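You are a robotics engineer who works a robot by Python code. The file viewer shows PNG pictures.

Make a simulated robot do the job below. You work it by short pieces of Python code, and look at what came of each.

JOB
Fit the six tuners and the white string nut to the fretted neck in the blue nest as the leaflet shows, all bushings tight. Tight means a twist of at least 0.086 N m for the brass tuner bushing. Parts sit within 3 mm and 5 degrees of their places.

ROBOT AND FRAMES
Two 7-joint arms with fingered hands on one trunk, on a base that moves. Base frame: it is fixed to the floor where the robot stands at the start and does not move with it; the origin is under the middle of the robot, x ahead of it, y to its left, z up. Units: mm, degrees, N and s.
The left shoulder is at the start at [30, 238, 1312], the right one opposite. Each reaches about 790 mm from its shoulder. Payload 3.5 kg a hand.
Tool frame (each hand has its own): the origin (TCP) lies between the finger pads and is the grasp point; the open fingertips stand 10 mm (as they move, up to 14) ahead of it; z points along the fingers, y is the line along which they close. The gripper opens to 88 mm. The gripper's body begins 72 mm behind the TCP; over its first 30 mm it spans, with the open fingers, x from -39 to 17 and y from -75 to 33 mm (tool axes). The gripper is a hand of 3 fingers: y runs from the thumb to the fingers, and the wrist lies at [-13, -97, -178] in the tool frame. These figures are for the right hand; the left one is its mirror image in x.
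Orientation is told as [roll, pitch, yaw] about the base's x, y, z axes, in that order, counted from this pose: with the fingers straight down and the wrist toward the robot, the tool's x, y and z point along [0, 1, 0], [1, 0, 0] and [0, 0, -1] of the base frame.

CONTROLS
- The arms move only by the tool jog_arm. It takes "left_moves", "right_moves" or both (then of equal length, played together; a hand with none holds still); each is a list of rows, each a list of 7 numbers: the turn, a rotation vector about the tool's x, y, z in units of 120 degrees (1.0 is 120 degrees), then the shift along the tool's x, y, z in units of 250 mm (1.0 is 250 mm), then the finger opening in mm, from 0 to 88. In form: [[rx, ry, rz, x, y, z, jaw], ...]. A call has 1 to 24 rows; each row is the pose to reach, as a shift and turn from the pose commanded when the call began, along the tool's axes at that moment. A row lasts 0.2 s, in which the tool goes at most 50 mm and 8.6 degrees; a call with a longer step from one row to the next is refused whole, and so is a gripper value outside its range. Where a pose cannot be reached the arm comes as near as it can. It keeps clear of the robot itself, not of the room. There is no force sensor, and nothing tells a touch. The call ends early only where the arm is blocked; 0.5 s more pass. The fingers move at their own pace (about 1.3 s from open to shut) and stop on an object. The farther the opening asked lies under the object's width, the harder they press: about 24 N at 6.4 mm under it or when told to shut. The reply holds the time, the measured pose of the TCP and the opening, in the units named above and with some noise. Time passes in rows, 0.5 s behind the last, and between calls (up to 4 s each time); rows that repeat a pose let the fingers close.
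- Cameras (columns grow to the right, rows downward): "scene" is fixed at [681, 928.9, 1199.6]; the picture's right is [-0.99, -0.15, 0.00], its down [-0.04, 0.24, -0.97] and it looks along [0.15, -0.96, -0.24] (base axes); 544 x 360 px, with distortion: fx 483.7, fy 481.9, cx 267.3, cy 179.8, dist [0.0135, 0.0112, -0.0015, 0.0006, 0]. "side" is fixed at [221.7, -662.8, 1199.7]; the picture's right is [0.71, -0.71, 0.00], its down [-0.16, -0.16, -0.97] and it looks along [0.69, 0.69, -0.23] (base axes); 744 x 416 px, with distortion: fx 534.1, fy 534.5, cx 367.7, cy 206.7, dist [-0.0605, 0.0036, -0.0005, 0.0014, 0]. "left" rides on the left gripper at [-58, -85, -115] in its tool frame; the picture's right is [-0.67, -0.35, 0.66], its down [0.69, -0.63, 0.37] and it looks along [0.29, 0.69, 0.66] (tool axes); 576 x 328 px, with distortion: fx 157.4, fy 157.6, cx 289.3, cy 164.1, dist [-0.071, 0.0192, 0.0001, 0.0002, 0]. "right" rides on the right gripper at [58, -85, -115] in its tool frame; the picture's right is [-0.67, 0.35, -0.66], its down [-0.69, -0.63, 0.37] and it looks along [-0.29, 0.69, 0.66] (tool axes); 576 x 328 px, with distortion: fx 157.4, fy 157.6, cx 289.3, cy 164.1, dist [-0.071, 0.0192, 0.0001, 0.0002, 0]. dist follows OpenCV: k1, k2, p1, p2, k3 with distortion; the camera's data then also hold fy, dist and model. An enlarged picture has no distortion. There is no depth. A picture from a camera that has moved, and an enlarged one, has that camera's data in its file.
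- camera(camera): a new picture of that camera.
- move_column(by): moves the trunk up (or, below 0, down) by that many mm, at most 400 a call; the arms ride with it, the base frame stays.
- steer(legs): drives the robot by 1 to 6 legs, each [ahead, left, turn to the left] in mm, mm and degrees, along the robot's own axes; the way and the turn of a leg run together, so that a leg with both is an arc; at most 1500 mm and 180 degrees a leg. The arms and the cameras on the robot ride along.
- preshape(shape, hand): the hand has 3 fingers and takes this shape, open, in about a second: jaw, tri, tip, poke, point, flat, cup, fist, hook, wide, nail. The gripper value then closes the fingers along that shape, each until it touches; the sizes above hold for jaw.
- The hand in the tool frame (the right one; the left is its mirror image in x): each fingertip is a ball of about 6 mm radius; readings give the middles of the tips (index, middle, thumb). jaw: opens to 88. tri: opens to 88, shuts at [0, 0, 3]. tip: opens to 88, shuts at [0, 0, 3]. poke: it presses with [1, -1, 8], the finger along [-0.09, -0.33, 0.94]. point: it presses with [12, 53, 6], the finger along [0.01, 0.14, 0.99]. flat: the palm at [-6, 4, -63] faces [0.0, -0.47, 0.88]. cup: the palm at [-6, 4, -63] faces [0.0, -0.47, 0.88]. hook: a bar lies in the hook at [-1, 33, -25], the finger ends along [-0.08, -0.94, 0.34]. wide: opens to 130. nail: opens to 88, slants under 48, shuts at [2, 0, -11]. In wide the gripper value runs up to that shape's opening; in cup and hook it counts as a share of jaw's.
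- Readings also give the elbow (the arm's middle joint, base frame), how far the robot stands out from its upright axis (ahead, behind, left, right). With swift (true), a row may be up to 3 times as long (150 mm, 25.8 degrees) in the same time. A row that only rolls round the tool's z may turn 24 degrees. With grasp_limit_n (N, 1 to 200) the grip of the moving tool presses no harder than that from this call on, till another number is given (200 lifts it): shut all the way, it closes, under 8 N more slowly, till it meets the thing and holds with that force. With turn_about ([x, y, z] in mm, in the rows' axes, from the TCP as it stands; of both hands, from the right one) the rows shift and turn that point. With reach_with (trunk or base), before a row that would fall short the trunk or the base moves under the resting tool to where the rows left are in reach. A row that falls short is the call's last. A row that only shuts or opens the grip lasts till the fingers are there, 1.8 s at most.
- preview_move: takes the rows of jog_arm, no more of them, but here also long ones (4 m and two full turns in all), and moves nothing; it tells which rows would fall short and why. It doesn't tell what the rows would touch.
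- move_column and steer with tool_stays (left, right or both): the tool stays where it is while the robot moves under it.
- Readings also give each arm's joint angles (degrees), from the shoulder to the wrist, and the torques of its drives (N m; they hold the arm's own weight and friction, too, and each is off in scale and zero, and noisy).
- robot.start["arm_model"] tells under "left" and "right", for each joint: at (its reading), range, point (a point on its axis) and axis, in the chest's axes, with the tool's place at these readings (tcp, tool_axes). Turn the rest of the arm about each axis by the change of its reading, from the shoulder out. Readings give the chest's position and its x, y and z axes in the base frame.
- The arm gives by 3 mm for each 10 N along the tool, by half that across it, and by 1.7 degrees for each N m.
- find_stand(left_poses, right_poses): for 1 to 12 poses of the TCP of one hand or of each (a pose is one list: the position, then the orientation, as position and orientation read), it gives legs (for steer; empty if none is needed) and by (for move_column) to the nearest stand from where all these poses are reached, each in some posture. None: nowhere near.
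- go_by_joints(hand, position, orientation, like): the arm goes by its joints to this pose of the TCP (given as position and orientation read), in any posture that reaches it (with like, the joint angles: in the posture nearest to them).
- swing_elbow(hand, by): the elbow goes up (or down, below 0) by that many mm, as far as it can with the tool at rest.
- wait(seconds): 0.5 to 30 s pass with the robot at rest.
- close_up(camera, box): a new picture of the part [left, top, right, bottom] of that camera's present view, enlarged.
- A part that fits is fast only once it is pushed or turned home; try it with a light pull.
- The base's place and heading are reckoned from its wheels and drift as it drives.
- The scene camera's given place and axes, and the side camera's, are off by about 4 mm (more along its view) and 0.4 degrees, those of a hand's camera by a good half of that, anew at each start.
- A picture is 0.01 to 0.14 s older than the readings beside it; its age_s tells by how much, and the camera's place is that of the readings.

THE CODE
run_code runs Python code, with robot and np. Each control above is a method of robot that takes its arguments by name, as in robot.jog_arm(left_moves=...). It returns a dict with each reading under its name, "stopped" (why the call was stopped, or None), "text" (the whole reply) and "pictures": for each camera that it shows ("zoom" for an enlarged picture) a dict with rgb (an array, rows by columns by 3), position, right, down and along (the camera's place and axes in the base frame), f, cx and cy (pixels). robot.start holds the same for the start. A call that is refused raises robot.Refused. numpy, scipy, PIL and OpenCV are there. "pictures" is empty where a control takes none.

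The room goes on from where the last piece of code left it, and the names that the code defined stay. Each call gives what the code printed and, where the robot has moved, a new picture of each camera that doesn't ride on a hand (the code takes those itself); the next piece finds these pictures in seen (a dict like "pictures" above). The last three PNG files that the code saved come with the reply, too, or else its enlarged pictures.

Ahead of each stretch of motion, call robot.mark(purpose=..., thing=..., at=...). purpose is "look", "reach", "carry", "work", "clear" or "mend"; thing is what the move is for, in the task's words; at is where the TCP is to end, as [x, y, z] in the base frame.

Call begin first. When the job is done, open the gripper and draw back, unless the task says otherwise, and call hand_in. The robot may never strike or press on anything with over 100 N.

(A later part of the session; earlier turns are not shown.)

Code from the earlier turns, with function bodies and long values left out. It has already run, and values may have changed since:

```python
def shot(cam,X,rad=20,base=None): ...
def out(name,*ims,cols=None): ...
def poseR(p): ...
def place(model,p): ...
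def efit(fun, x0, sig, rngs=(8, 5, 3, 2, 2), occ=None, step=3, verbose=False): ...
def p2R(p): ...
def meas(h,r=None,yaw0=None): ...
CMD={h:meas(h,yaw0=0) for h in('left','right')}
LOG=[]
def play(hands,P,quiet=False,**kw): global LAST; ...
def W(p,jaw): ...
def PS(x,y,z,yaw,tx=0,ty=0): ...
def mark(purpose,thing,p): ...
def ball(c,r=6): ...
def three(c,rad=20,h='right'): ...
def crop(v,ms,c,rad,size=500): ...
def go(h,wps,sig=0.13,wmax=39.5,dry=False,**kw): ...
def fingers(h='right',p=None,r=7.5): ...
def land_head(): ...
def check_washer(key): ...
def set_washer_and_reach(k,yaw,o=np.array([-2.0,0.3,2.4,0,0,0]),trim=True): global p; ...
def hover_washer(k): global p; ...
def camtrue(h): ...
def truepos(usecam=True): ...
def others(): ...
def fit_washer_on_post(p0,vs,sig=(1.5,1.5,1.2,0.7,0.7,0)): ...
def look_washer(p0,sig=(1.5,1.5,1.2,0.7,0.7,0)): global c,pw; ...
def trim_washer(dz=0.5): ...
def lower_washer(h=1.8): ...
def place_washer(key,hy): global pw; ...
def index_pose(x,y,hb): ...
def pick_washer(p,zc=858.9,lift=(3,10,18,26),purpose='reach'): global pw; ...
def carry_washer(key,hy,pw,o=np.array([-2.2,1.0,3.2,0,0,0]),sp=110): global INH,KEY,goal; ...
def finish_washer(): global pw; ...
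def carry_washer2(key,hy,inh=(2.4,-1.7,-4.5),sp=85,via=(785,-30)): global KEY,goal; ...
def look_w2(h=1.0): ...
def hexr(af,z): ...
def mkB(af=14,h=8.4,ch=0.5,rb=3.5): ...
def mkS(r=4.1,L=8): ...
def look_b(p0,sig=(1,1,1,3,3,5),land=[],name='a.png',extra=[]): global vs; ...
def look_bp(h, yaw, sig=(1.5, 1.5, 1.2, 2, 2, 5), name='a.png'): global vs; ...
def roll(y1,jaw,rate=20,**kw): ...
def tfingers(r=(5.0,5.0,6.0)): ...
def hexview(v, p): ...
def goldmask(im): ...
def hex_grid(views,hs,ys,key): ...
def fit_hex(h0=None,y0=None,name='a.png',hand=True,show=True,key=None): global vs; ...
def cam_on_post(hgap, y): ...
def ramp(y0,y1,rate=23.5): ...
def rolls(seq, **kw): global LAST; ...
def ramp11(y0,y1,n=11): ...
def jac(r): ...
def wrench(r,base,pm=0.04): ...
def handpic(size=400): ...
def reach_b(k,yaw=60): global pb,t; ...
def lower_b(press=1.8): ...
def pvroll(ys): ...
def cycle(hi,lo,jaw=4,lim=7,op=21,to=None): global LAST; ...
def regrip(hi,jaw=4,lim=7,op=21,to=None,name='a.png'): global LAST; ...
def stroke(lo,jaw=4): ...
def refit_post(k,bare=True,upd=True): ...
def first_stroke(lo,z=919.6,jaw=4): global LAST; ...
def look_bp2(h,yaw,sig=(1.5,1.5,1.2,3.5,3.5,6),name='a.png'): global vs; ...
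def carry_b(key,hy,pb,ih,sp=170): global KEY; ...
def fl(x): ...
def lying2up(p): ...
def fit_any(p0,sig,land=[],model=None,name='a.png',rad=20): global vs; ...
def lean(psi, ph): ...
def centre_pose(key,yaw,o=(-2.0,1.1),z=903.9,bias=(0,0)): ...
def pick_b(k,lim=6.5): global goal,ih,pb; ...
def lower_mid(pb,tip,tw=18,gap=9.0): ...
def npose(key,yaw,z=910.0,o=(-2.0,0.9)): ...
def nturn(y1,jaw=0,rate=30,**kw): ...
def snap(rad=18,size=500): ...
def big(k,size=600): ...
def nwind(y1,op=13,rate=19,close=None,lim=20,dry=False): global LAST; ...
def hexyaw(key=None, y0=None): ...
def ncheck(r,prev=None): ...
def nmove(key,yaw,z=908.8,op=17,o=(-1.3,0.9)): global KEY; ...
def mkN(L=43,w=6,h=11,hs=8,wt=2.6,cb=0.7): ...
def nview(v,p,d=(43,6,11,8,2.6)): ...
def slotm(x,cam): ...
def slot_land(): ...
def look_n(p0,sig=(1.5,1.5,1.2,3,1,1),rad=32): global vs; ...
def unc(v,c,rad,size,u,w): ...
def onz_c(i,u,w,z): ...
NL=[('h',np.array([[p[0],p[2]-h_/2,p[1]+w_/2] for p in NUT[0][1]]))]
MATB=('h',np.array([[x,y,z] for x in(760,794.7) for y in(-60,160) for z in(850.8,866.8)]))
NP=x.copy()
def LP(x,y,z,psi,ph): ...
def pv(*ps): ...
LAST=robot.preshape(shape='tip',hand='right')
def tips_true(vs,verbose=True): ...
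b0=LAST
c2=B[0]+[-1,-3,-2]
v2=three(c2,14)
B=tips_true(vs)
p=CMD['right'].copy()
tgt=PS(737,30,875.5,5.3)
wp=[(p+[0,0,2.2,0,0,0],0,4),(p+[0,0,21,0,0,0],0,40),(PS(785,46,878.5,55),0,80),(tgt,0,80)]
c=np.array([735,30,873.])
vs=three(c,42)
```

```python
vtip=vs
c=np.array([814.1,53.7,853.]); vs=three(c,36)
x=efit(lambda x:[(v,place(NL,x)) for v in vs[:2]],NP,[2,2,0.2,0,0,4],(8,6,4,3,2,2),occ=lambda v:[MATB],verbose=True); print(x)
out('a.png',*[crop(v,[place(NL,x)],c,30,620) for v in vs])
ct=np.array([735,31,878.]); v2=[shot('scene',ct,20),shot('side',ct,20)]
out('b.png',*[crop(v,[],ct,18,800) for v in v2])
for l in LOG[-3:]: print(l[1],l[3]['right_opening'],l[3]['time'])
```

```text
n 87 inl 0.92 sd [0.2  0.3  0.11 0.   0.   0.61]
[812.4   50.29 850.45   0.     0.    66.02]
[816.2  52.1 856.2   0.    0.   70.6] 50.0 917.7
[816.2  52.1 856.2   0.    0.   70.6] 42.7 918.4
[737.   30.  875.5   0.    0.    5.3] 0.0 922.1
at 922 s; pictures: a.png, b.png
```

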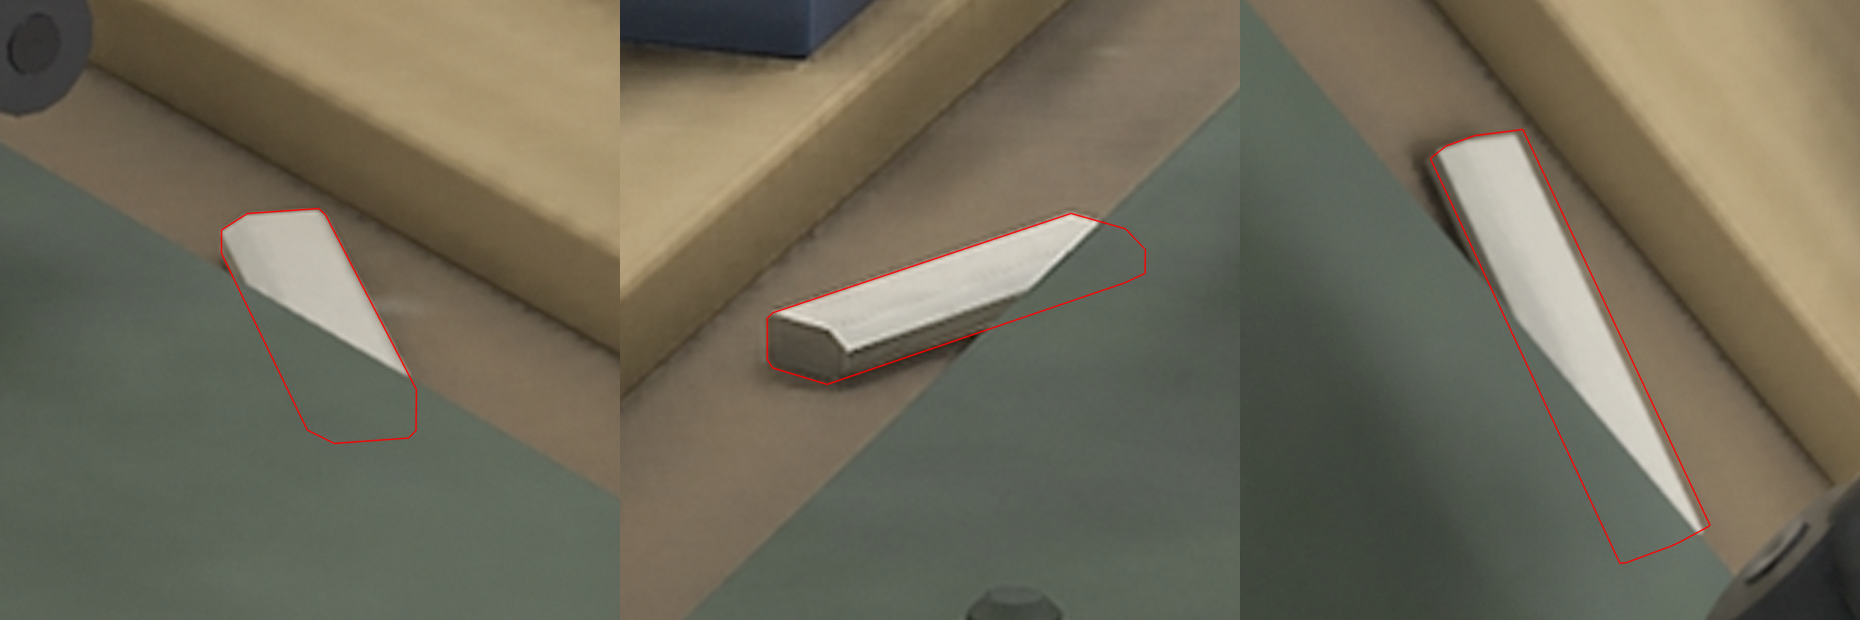

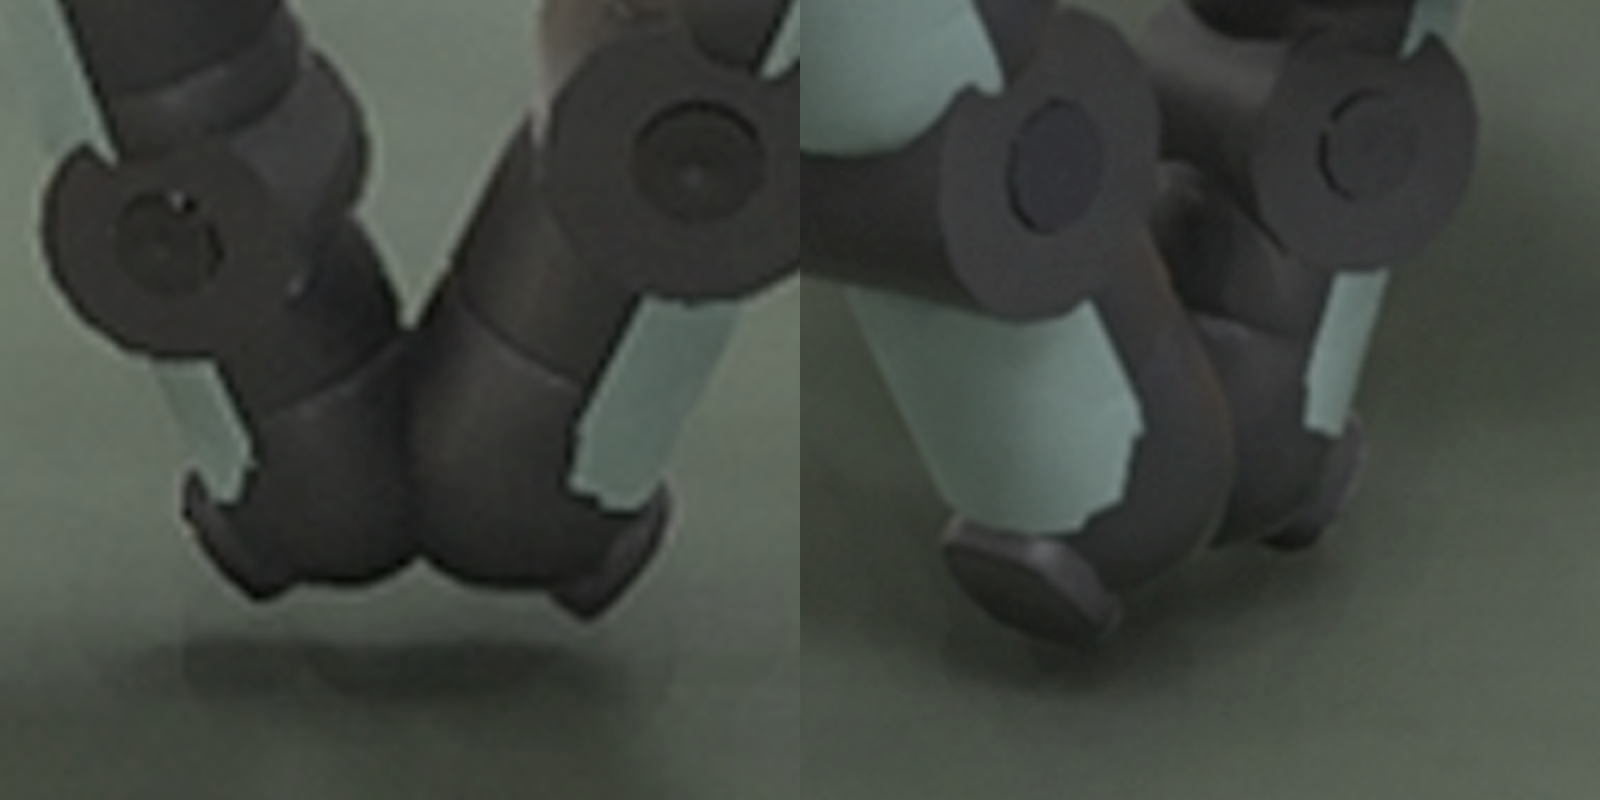

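```python
NP=x.copy()
ctr=NP[:3]+poseR(NP)@np.array([1.2,-1.0,0]); print(ctr)
g=LP(ctr[0]+1.9,ctr[1]-1.6,857.6,68.6,-4); print(g)
h1=g+[0.6,0,13,0,0,0]
wp=[(PS(760,36,883,20),40,110),(g+[-2,-1,27,0,0,-4],49,110),(h1,49,40),(h1,49,40,0.15)]
print(go('right',wp,dry=True).split('\n')[0])
mark('mend','white string nut',g)
go('right',wp,grasp_limit_n=8)
print(LAST['right_fingertips'])
c=np.array([812,50,862.]); vs=three(c,42); B=tips_true(vs)
out('a.png',*[crop(v,[place(NL,NP)]+[[ball(b,5.55)] for b in B],c,40,620) for v in vs])
def tips_read(bias=(0,0,0)):
    m=meas('right'); R=p2R(m); T=LAST['right_fingertips']; return [m[:3]+R@np.array(T[i])+bias for i in(0,2)]
for b in B+tips_read(): print(poseR(NP).T@(b-NP[:3]))
```

```text
[813.8   50.98 850.45]
[815.7   49.38 857.6    1.46   3.72  68.6 ]
every row is in reach
t 924.7 right cmd [816.3   49.38 870.6    1.46   3.72  68.6 ] meas-cmd [-0.49 -0.3   1.8   0.19  0.14 -0.4 ] open 47.1 elbow [ 622. -201. 1221.] q [ 48.  62. -83.  93. 115. -31. -41.]
[[0.2, 29.6, 3.2], [-7.3, -3.2, -39.3], [0.3, -30.7, 2.2]]
tip 0 [825.3   79.48 870.65] [-1.11  2.76  1.37] 0.7
tip 2 [802.57  20.66 869.01] [-1.41 -0.09 -1.16] 0.5
[31.91  0.08 20.19]
[-31.07  -3.06  18.56]
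[29.84 -2.05 18.82]
[-30.42  -4.32  19.72]
at 925 s; pictures: scene, side, a.png
```

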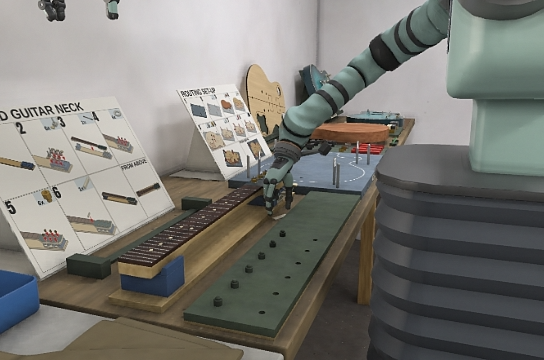

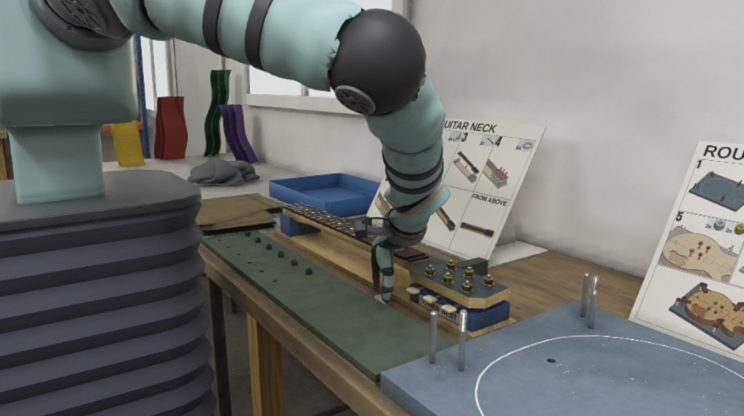

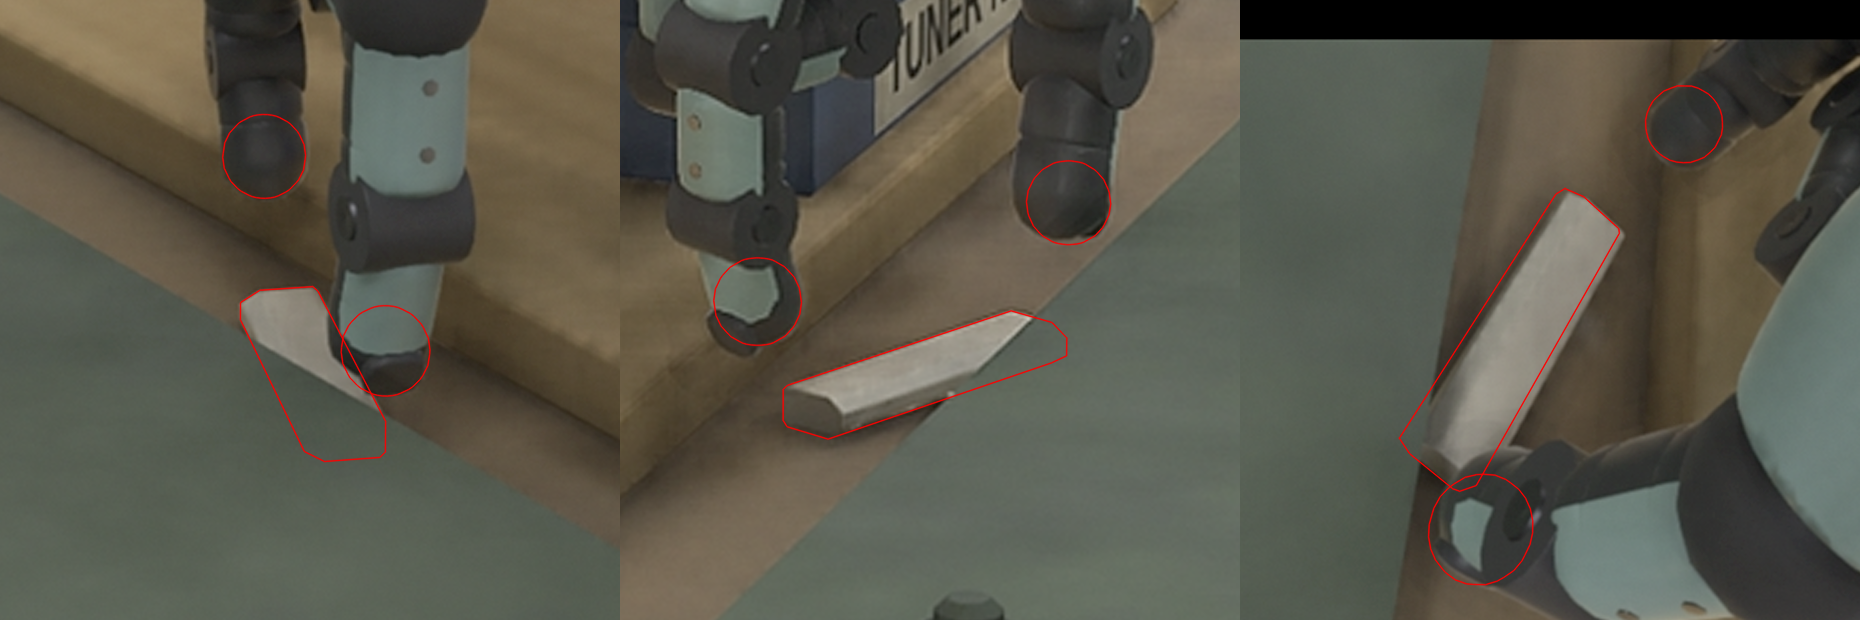

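```python
b0=LAST
g=g+[0,0.3,0,0.74,-0.29,0]
go('right',[(g+[0.1,0,3,0,0,0],49,22),(g,49,7)])
print(LAST['right_fingertips'],wrench(LAST,[b0])[0],meas('right'))
c=np.array([812,50,857.]); vs=three(c,42); B=tips_true(vs)
out('a.png',*[crop(v,[place(NL,NP)]+[[ball(b,5.55)] for b in B],c,40,620) for v in vs])
for b in B+tips_read(): print(poseR(NP).T@(b-NP[:3]))
```

```text
t 926.6 right cmd [815.7   49.68 857.6    2.2    3.43  68.6 ] meas-cmd [-2.34  0.45  1.4   0.2   0.25  0.13] open 46.9 elbow [ 618. -200. 1205.] q [ 46.  60. -81.  90. 117. -31. -45.]
[[0.2, 29.6, 3.2], [-7.3, -3.2, -39.3], [0.3, -30.7, 2.2]] [-0.63 -1.22  0.5   0.02  0.02  0.01] [813.37  50.13 859.     2.4    3.68  68.73]
tip 0 [824.04  78.84 857.92] [0.32 0.93 1.63] 0.69
tip 2 [803.55  22.21 858.08] [1.76 0.49 1.73] 0.26
[30.82  0.97  7.47]
[-29.25  -3.33   7.62]
[29.84  0.88  5.84]
[-30.41  -1.92   5.89]
at 927 s; pictures: scene, side, a.png
```

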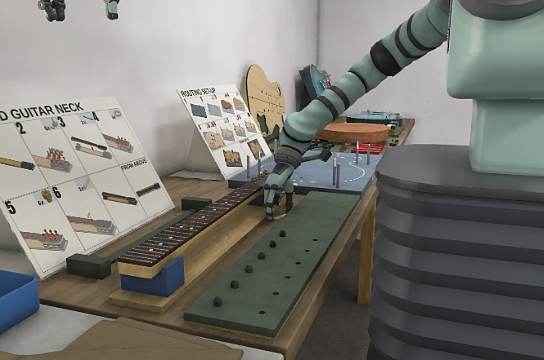

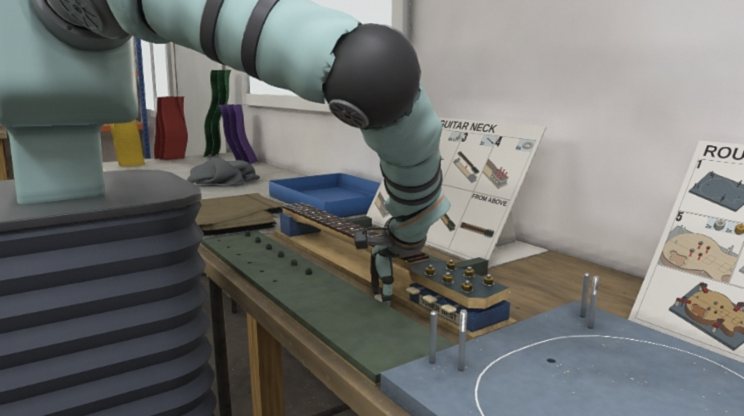

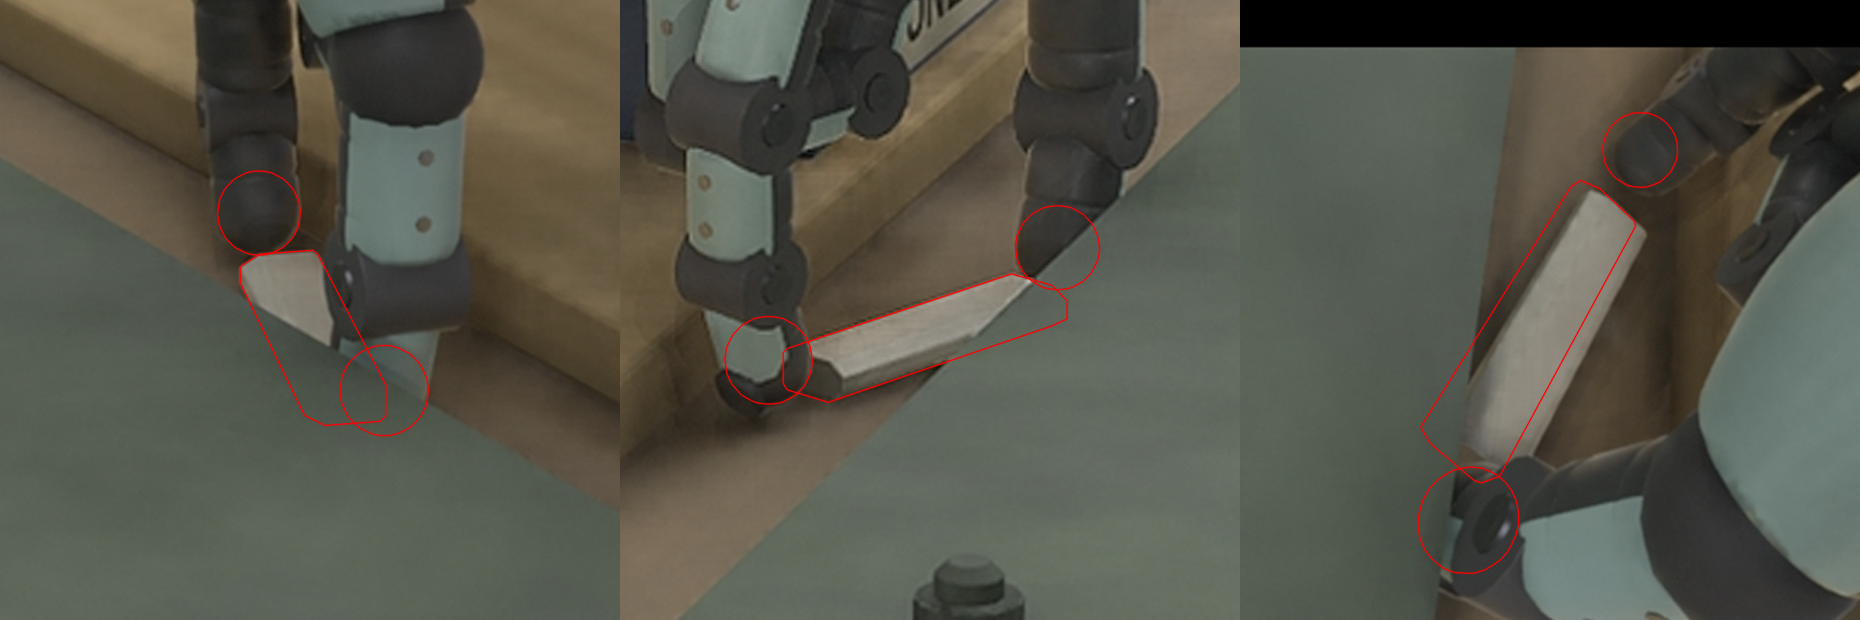

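```python
p=CMD['right'].copy()
play(['right'],np.array([W(p,0),W(p+[0,0,-0.3,0,0,0],0),W(p+[0,0,-0.6,0,0,0],0),W(p+[0,0,-0.6,0,0,0],0)]),grasp_limit_n=6)
print(LAST['right_fingertips'],wrench(LAST,[b0])[0],meas('right'))
c=np.array([812,50,857.]); vs=three(c,42); B=tips_true(vs)
x=efit(lambda x:[(v,place(NL,x)) for v in vs[:2]],NP,[2,2,0.3,0,0,3],(4,3,2,2),occ=lambda v:[MATB]+fingers(),verbose=True); print(x)
out('a.png',*[crop(v,[place(NL,x)],c,36,620) for v in vs])
for b in B+tips_read(): print(poseR(x).T@(b-x[:3]))
```

```text
t 928.0 right cmd [815.7   49.68 857.     2.2    3.43  68.6 ] meas-cmd [-2.49  0.72  2.3  -0.01  0.22 -0.07] open 38.2 elbow [ 618. -200. 1205.] q [ 46.  60. -81.  90. 117. -31. -45.]
[[0.2, 23.8, 3.4], [-7.3, -3.3, -45.2], [0.1, -25.5, 1.8]] [ 0.01  0.87 -4.55 -0.01  0.01  0.02] [813.21  50.4  859.3    2.19   3.65  68.53]
tip 0 [821.81  73.55 858.79] [0.28 0.8  2.58] 0.7
tip 2 [805.5   26.64 859.1 ] [ 1.85 -0.15  1.9 ] 0.32
n 25 inl 1.00 sd [1.04 1.84 0.29 0.   0.   1.91]
[812.54  50.22 850.46   0.     0.    65.32]
[25.06  1.32  8.33]
[-24.37  -3.45   8.64]
[24.22  1.24  5.76]
[-25.01  -1.71   6.74]
at 928 s; pictures: scene, side, a.png
```

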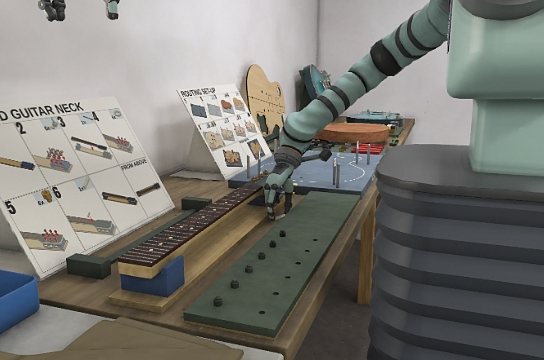

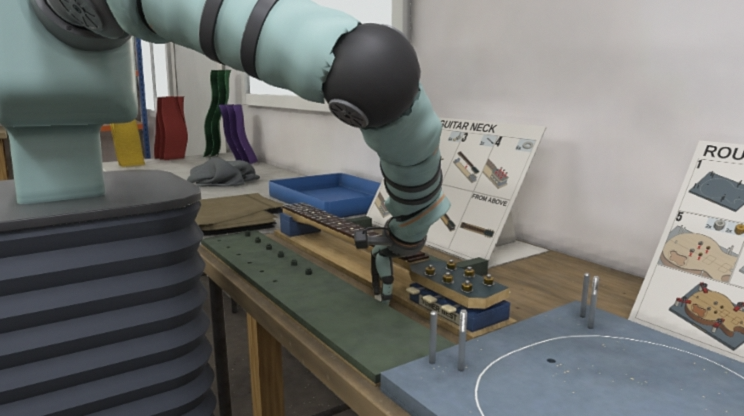

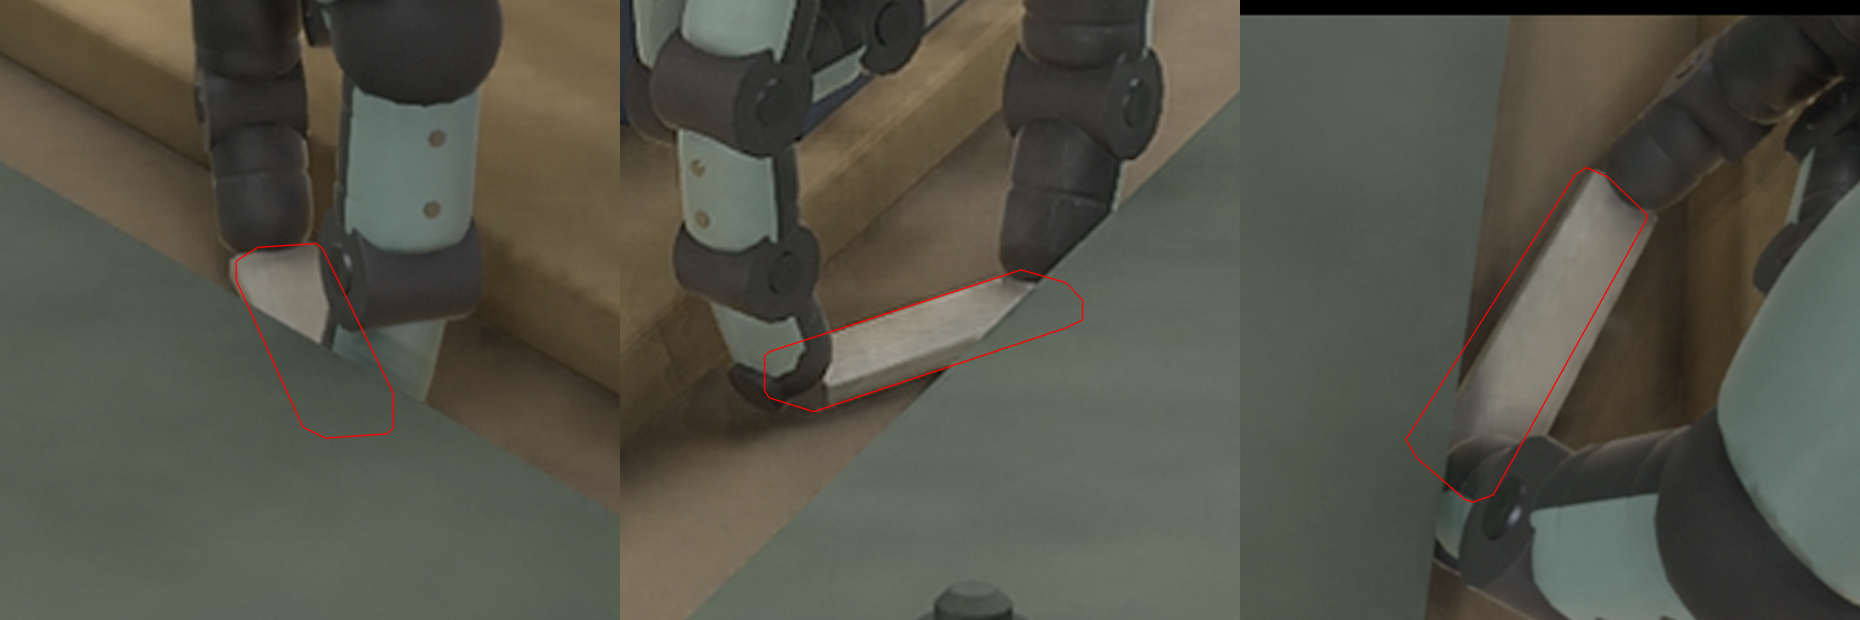

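```python
p=CMD['right'].copy()
play(['right'],np.array([W(p+[0,0,-0.8,0,0,0],0),W(p+[0,0,-1.6,0,0,0],0),W(p+[0,0,-2.0,0,0,0],0),W(p+[0,0,-2.0,0,0,0],0)]),grasp_limit_n=2)
print(LAST['right_fingertips'],wrench(LAST,[b0])[0],meas('right'))
c=np.array([812,50,857.]); vs=three(c,42); B=tips_true(vs)
out('a.png',*[crop(v,[place(NL,x)],c,36,620) for v in vs])
for b in B+tips_read(): print(poseR(x).T@(b-x[:3]))
```

```text
t 929.1 right cmd [815.7   49.68 855.     2.2    3.43  68.6 ] meas-cmd [-2.08  0.7   4.2  -0.01  0.22 -0.07] open 37.4 elbow [ 622. -201. 1208.] q [ 46.  60. -81.  90. 117. -31. -45.]
[[-0.1, 25.1, 4.2], [-7.2, -2.8, -43.8], [-0.7, -26.7, 3.5]] [ 0.43  0.06 -7.13 -0.01  0.01 -0.02] [813.62  50.38 859.2    2.19   3.65  68.53]
tip 0 [822.63  72.79 852.54] [-0.02 -1.07 -2.77] 0.37
tip 2 [805.39  26.66 857.56] [1.13 1.24 2.23] 0.15
[24.71  0.26  2.08]
[-24.4   -3.34   7.1 ]
[25.69  0.69  4.85]
[-26.    -2.83   4.87]
at 929 s; pictures: scene, side, a.png
```

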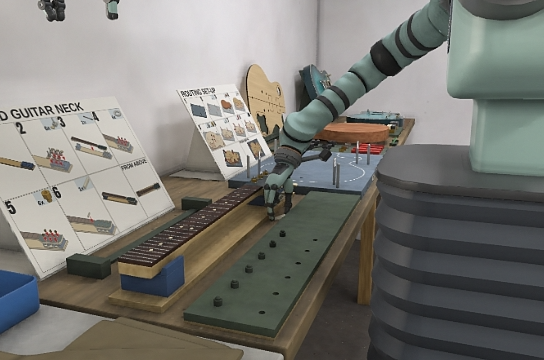

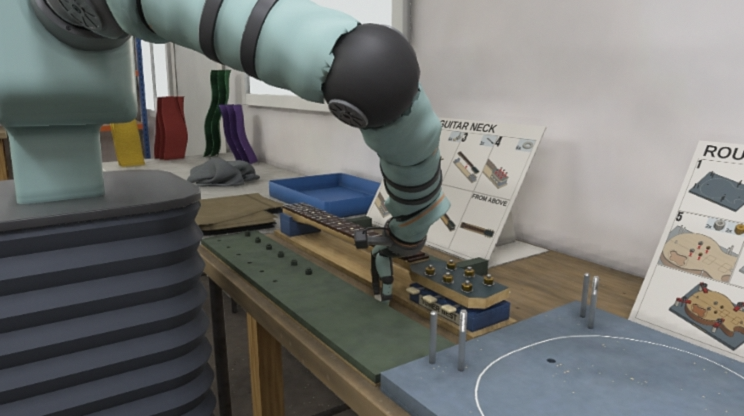

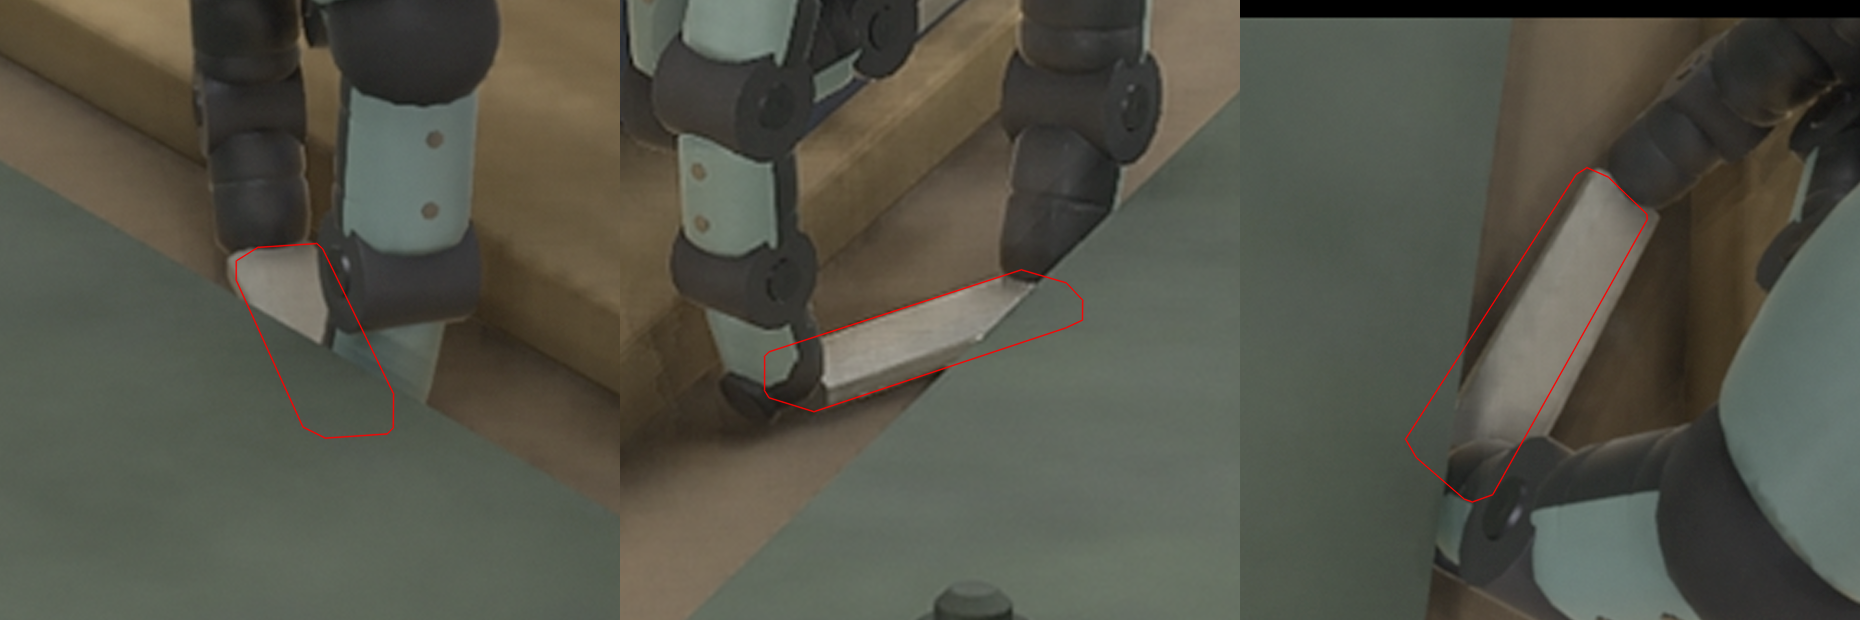

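```python
p=CMD['right'].copy()
play(['right'],np.array([W(p+[0,0,2,0,0,0],0),W(p+[0,0,4.5,0,0,0],0),W(p+[0,0,7,0,0,0],0)]))
print(LAST['right_fingertips'],wrench(LAST,[b0])[0],meas('right'))
c=np.array([812,50,859.]); vs=three(c,42)
out('a.png',*[crop(v,[place(NL,x)],c,36,620) for v in vs])
for b in tips_read(): print(poseR(x).T@(b-x[:3]))
```

```text
t 930.2 right cmd [815.7   49.68 862.     2.2    3.43  68.6 ] meas-cmd [-2.02  0.41  2.5   0.16  0.15  0.13] open 34.8 elbow [ 622. -201. 1207.] q [ 46.  61. -81.  91. 116. -31. -44.]
[[0.7, 21.1, 3.5], [-7.2, -2.8, -43.8], [0.2, -21.7, 1.9]] [ 0.41  0.63 -0.95  0.02  0.06  0.09] [813.68  50.09 864.5    2.36   3.59  68.73]
[21.41  1.11 10.93]
[-21.3   -2.03  11.82]
at 930 s; pictures: scene, side, a.png
```

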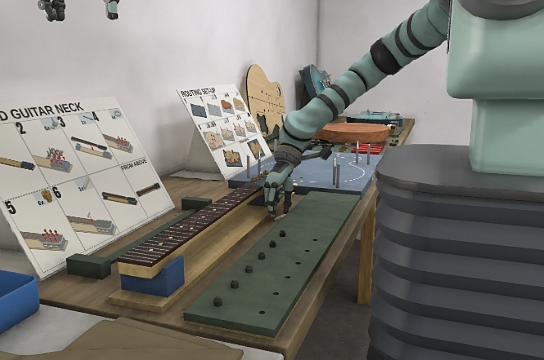

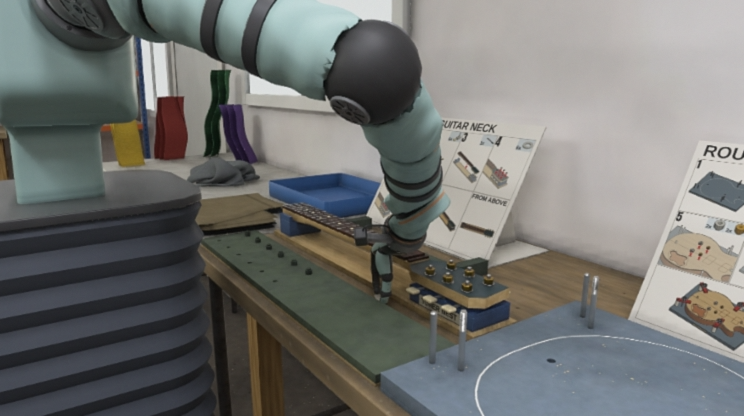

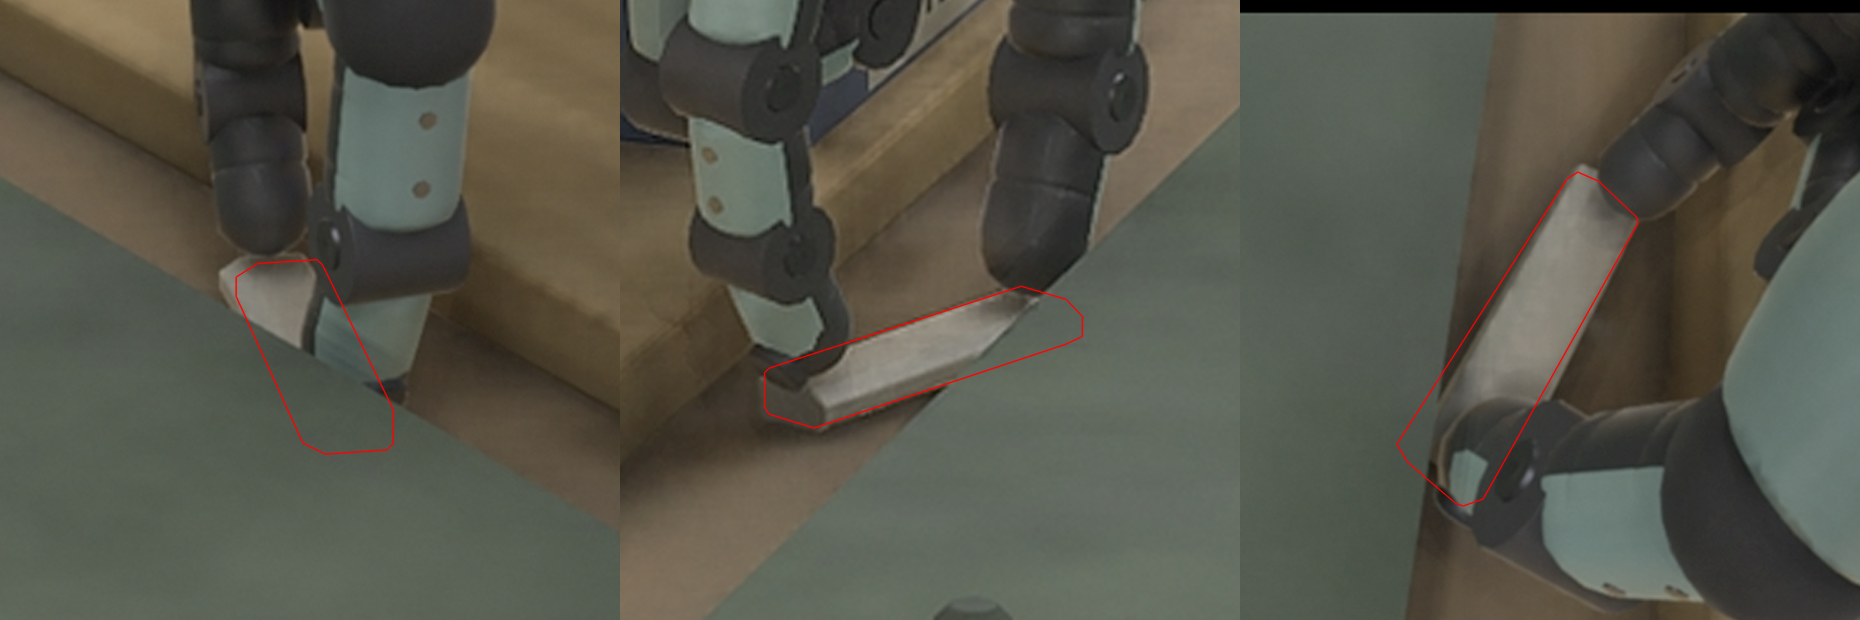

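```python
x=efit(lambda x:[(v,place(NL,x)) for v in vs[:2]],[812,50.5,850.47,0,0,69],[1.5,1.5,0.1,0,0,3],(6,4,3,2,2),occ=lambda v:[MATB]+fingers(r=6.5),verbose=True); print(x); NP=x.copy()
out('a.png',*[crop(v,[place(NL,x)],c,30,620) for v in vs])
for b in tips_read(): print(poseR(x).T@(b-x[:3]))
up_=PS(815,68,900,90)
for psi,ph in((0,65),(0,55),(0,45),(0,-25),(0,-45),(0,-60)):
    print(psi,ph,pv(up_,PS(840,60,960,30),LP(880,60,950,psi,ph),LP(880,60,925,psi,ph)))
```

```text
n 44 inl 0.78 sd [0.39 0.67 0.1  0.   0.   1.08]
[812.39  51.24 850.48   0.     0.    68.01]
[20.55 -0.41 10.91]
[-22.26  -1.55  11.8 ]
0 65 every row is in reach
0 55 every row is in reach
0 45 every row is in reach
0 -25 every row is in reach
0 -45 every row is in reach
0 -60 every row is in reach
at 930 s; pictures: scene, side, a.png
```

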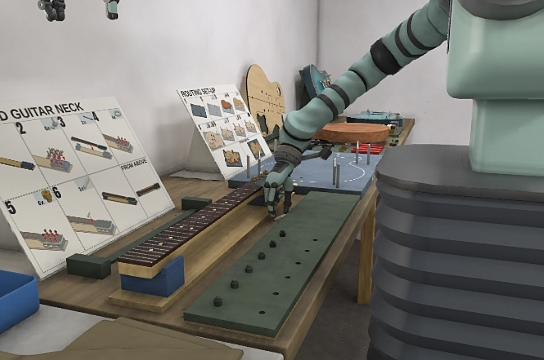

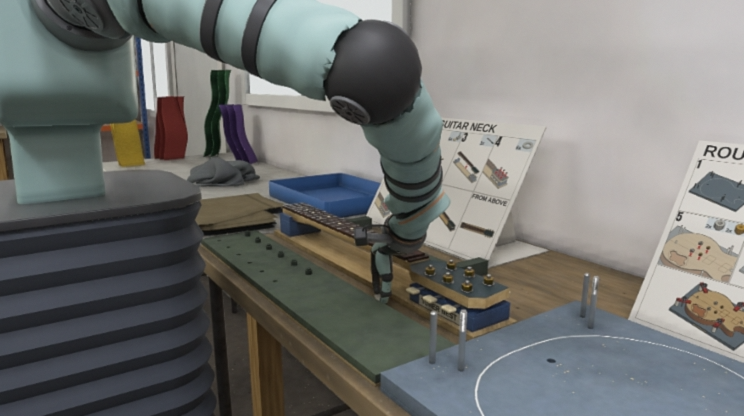

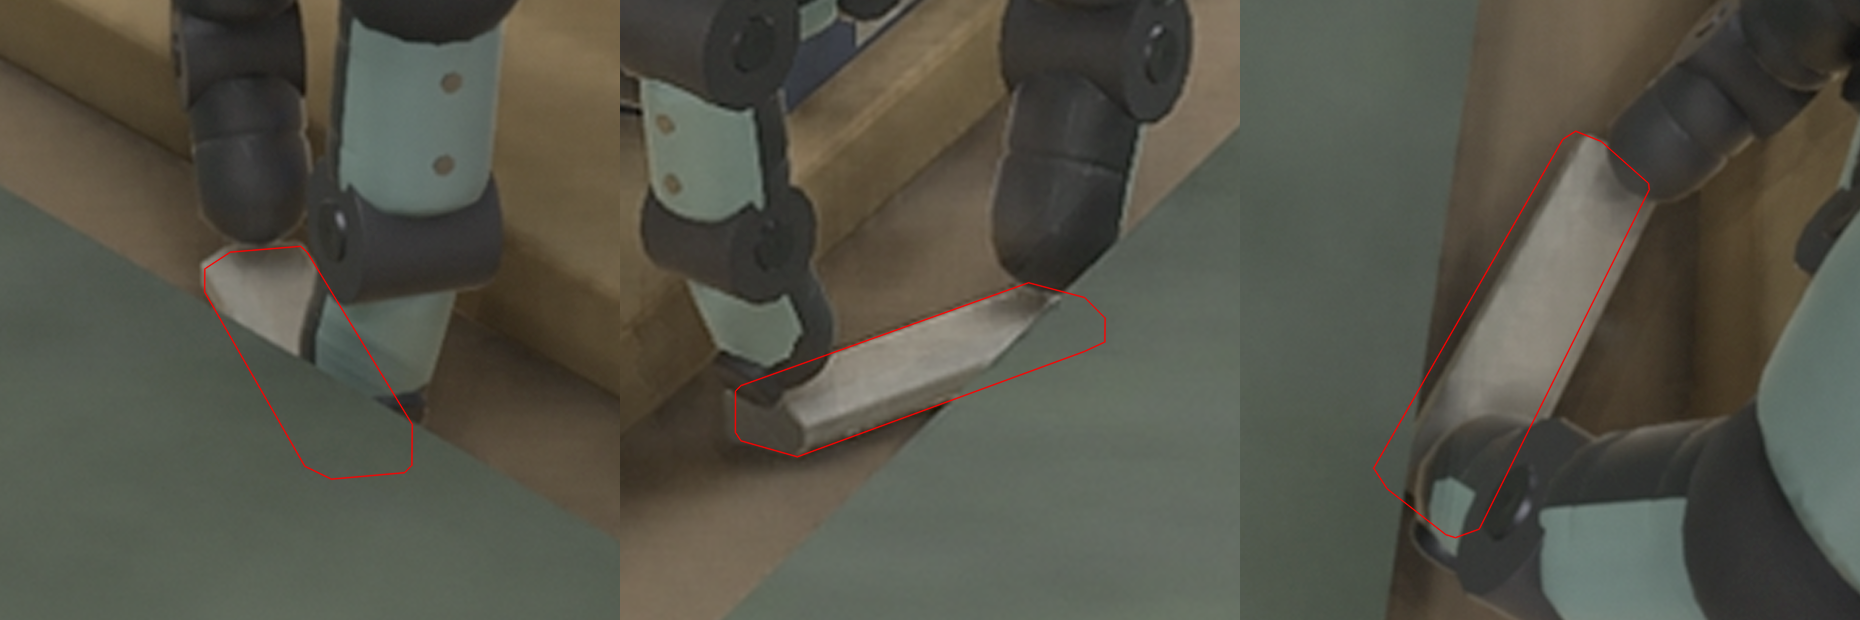

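```python
p=CMD['right'].copy(); g=p.copy(); g[2]=857.2; g[0]+=0.3; g[1]+=0.8
e=PS(816.5,66,857.4,91,0.8,0)
mark('mend','white string nut',e)
play(['right'],np.array([W(p,46),W(p+[0,0.4,-0.5,0,0,0],46),W(g+[0,0,2,0,0,0],46),W(g,46),W(g,46),W(g,38)]),grasp_limit_n=2)
print(LAST['right_fingertips'])
c=np.array([812,50,857.]); vs=three(c,42)
out('a.png',*[crop(v,[place(NL,x)],c,36,620) for v in vs])
for b in tips_read(): print(poseR(x).T@(b-x[:3]))
print(go('right',[(e,38,25)],wmax=22,dry=True).split('\n')[0])
```

```text
t 936.9 right cmd [816.    50.48 857.2    2.2    3.43  68.6 ] meas-cmd [-0.32 -0.21  6.3  -0.33  0.24  0.01] open 42.4 elbow [ 622. -196. 1207.] q [ 46.  60. -81.  91. 116. -31. -44.]
[[0.0, 24.6, 2.5], [-6.5, -3.6, -43.4], [0.0, -30.3, 2.7]]
[24.95 -2.98 10.7 ]
[-29.94  -3.53  10.12]
every row is in reach
at 937 s; pictures: scene, side, a.png
```

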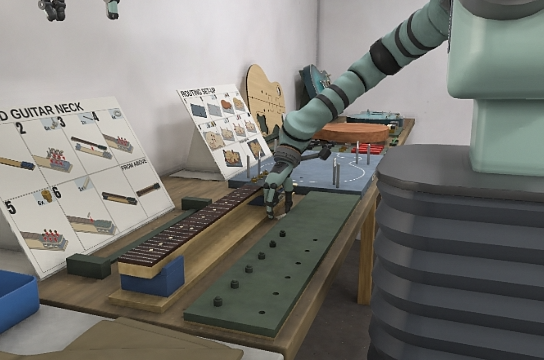

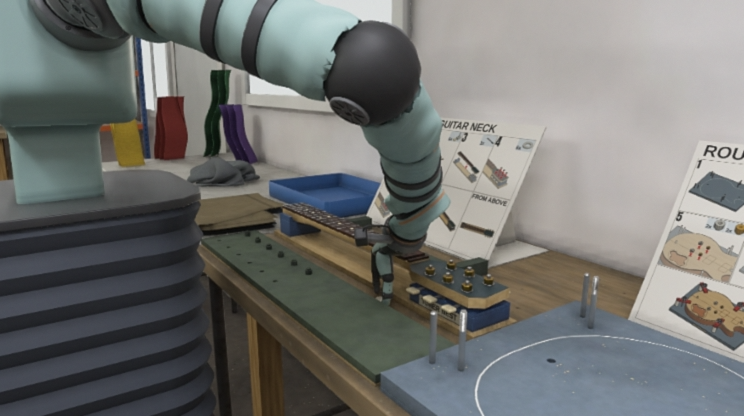

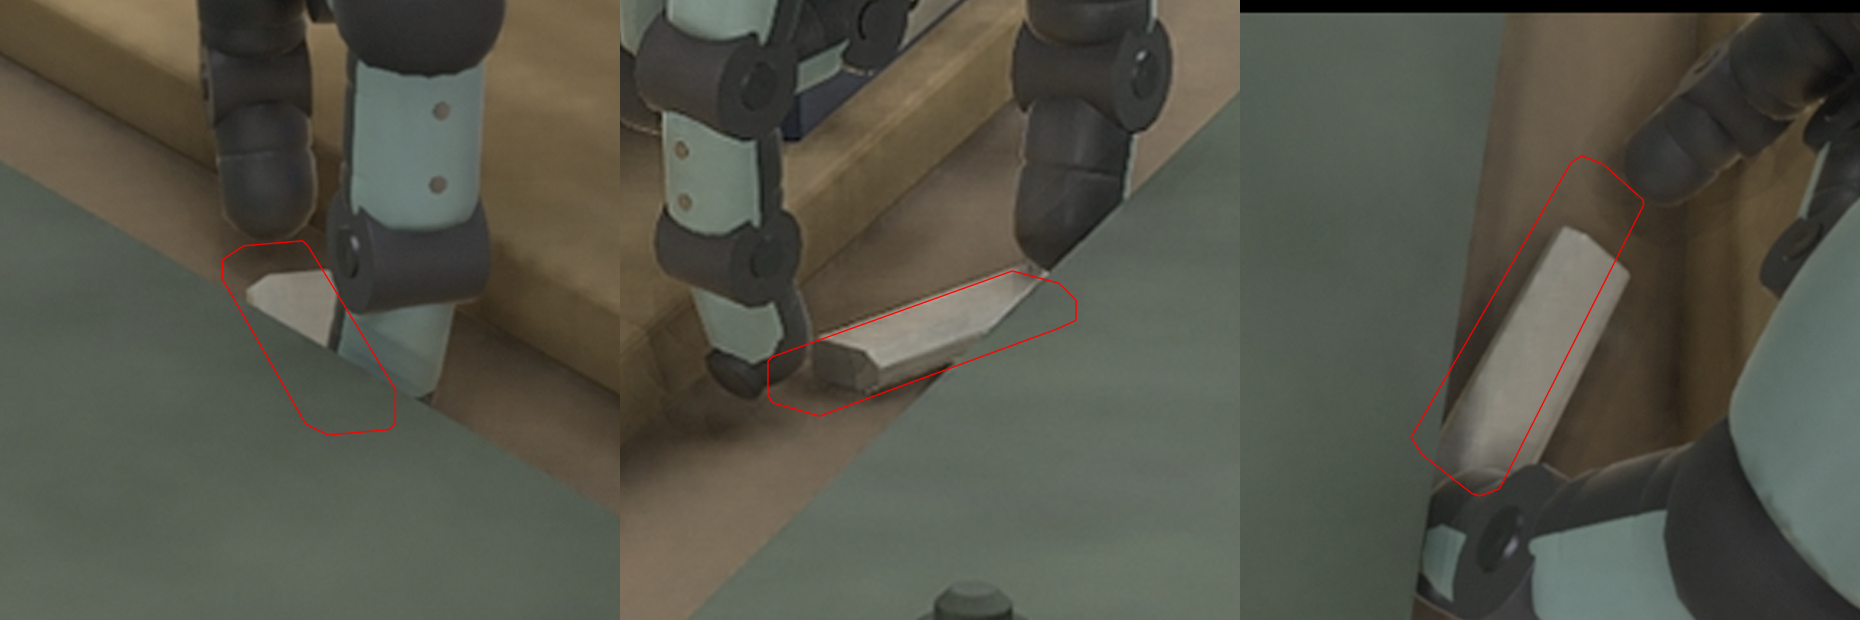

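```python
x=efit(lambda x:[(v,place(NL,x)) for v in vs[:2]],[809,42.8,850.47,0,0,68],[2,2,0.1,0,0,3],(8,6,4,3,2,2),occ=lambda v:[MATB]+fingers(r=6.5),verbose=True); print(x); NP=x.copy()
out('a.png',*[crop(v,[place(NL,x)],c,36,620) for v in vs])
for b in tips_read((0,0.8,1.3)): print(b,poseR(x).T@(b-x[:3]))
print(wrench(LAST,[b0])[0]); print(place(NL,x)[0][1].round(1))
```

```text
n 57 inl 0.83 sd [0.4  0.38 0.09 0.   0.   1.19]
[809.72  42.53 850.47   0.     0.    67.72]
[824.5   74.06 862.48] [34.78 -1.72 12.01]
[804.45  22.95 861.9 ] [-20.11  -2.55  11.42]
[ 1.52  2.39 -8.25  0.02  0.02  0.07]
[[806.4  20.7 851.2]
 [806.4  20.7 855.3]
 [805.8  20.9 856. ]
 [799.1  23.6 856. ]
 [796.7  24.6 854.5]
 [796.7  24.6 852. ]
 [799.1  23.6 850.5]
 [805.8  20.9 850.5]
 [822.7  60.4 851.2]
 [822.7  60.4 855.3]
 [822.1  60.7 856. ]
 [815.4  63.4 856. ]
 [813.   64.4 854.5]
 [813.   64.4 852. ]
 [815.4  63.4 850.5]
 [822.1  60.7 850.5]]
at 937 s; pictures: a.png
```

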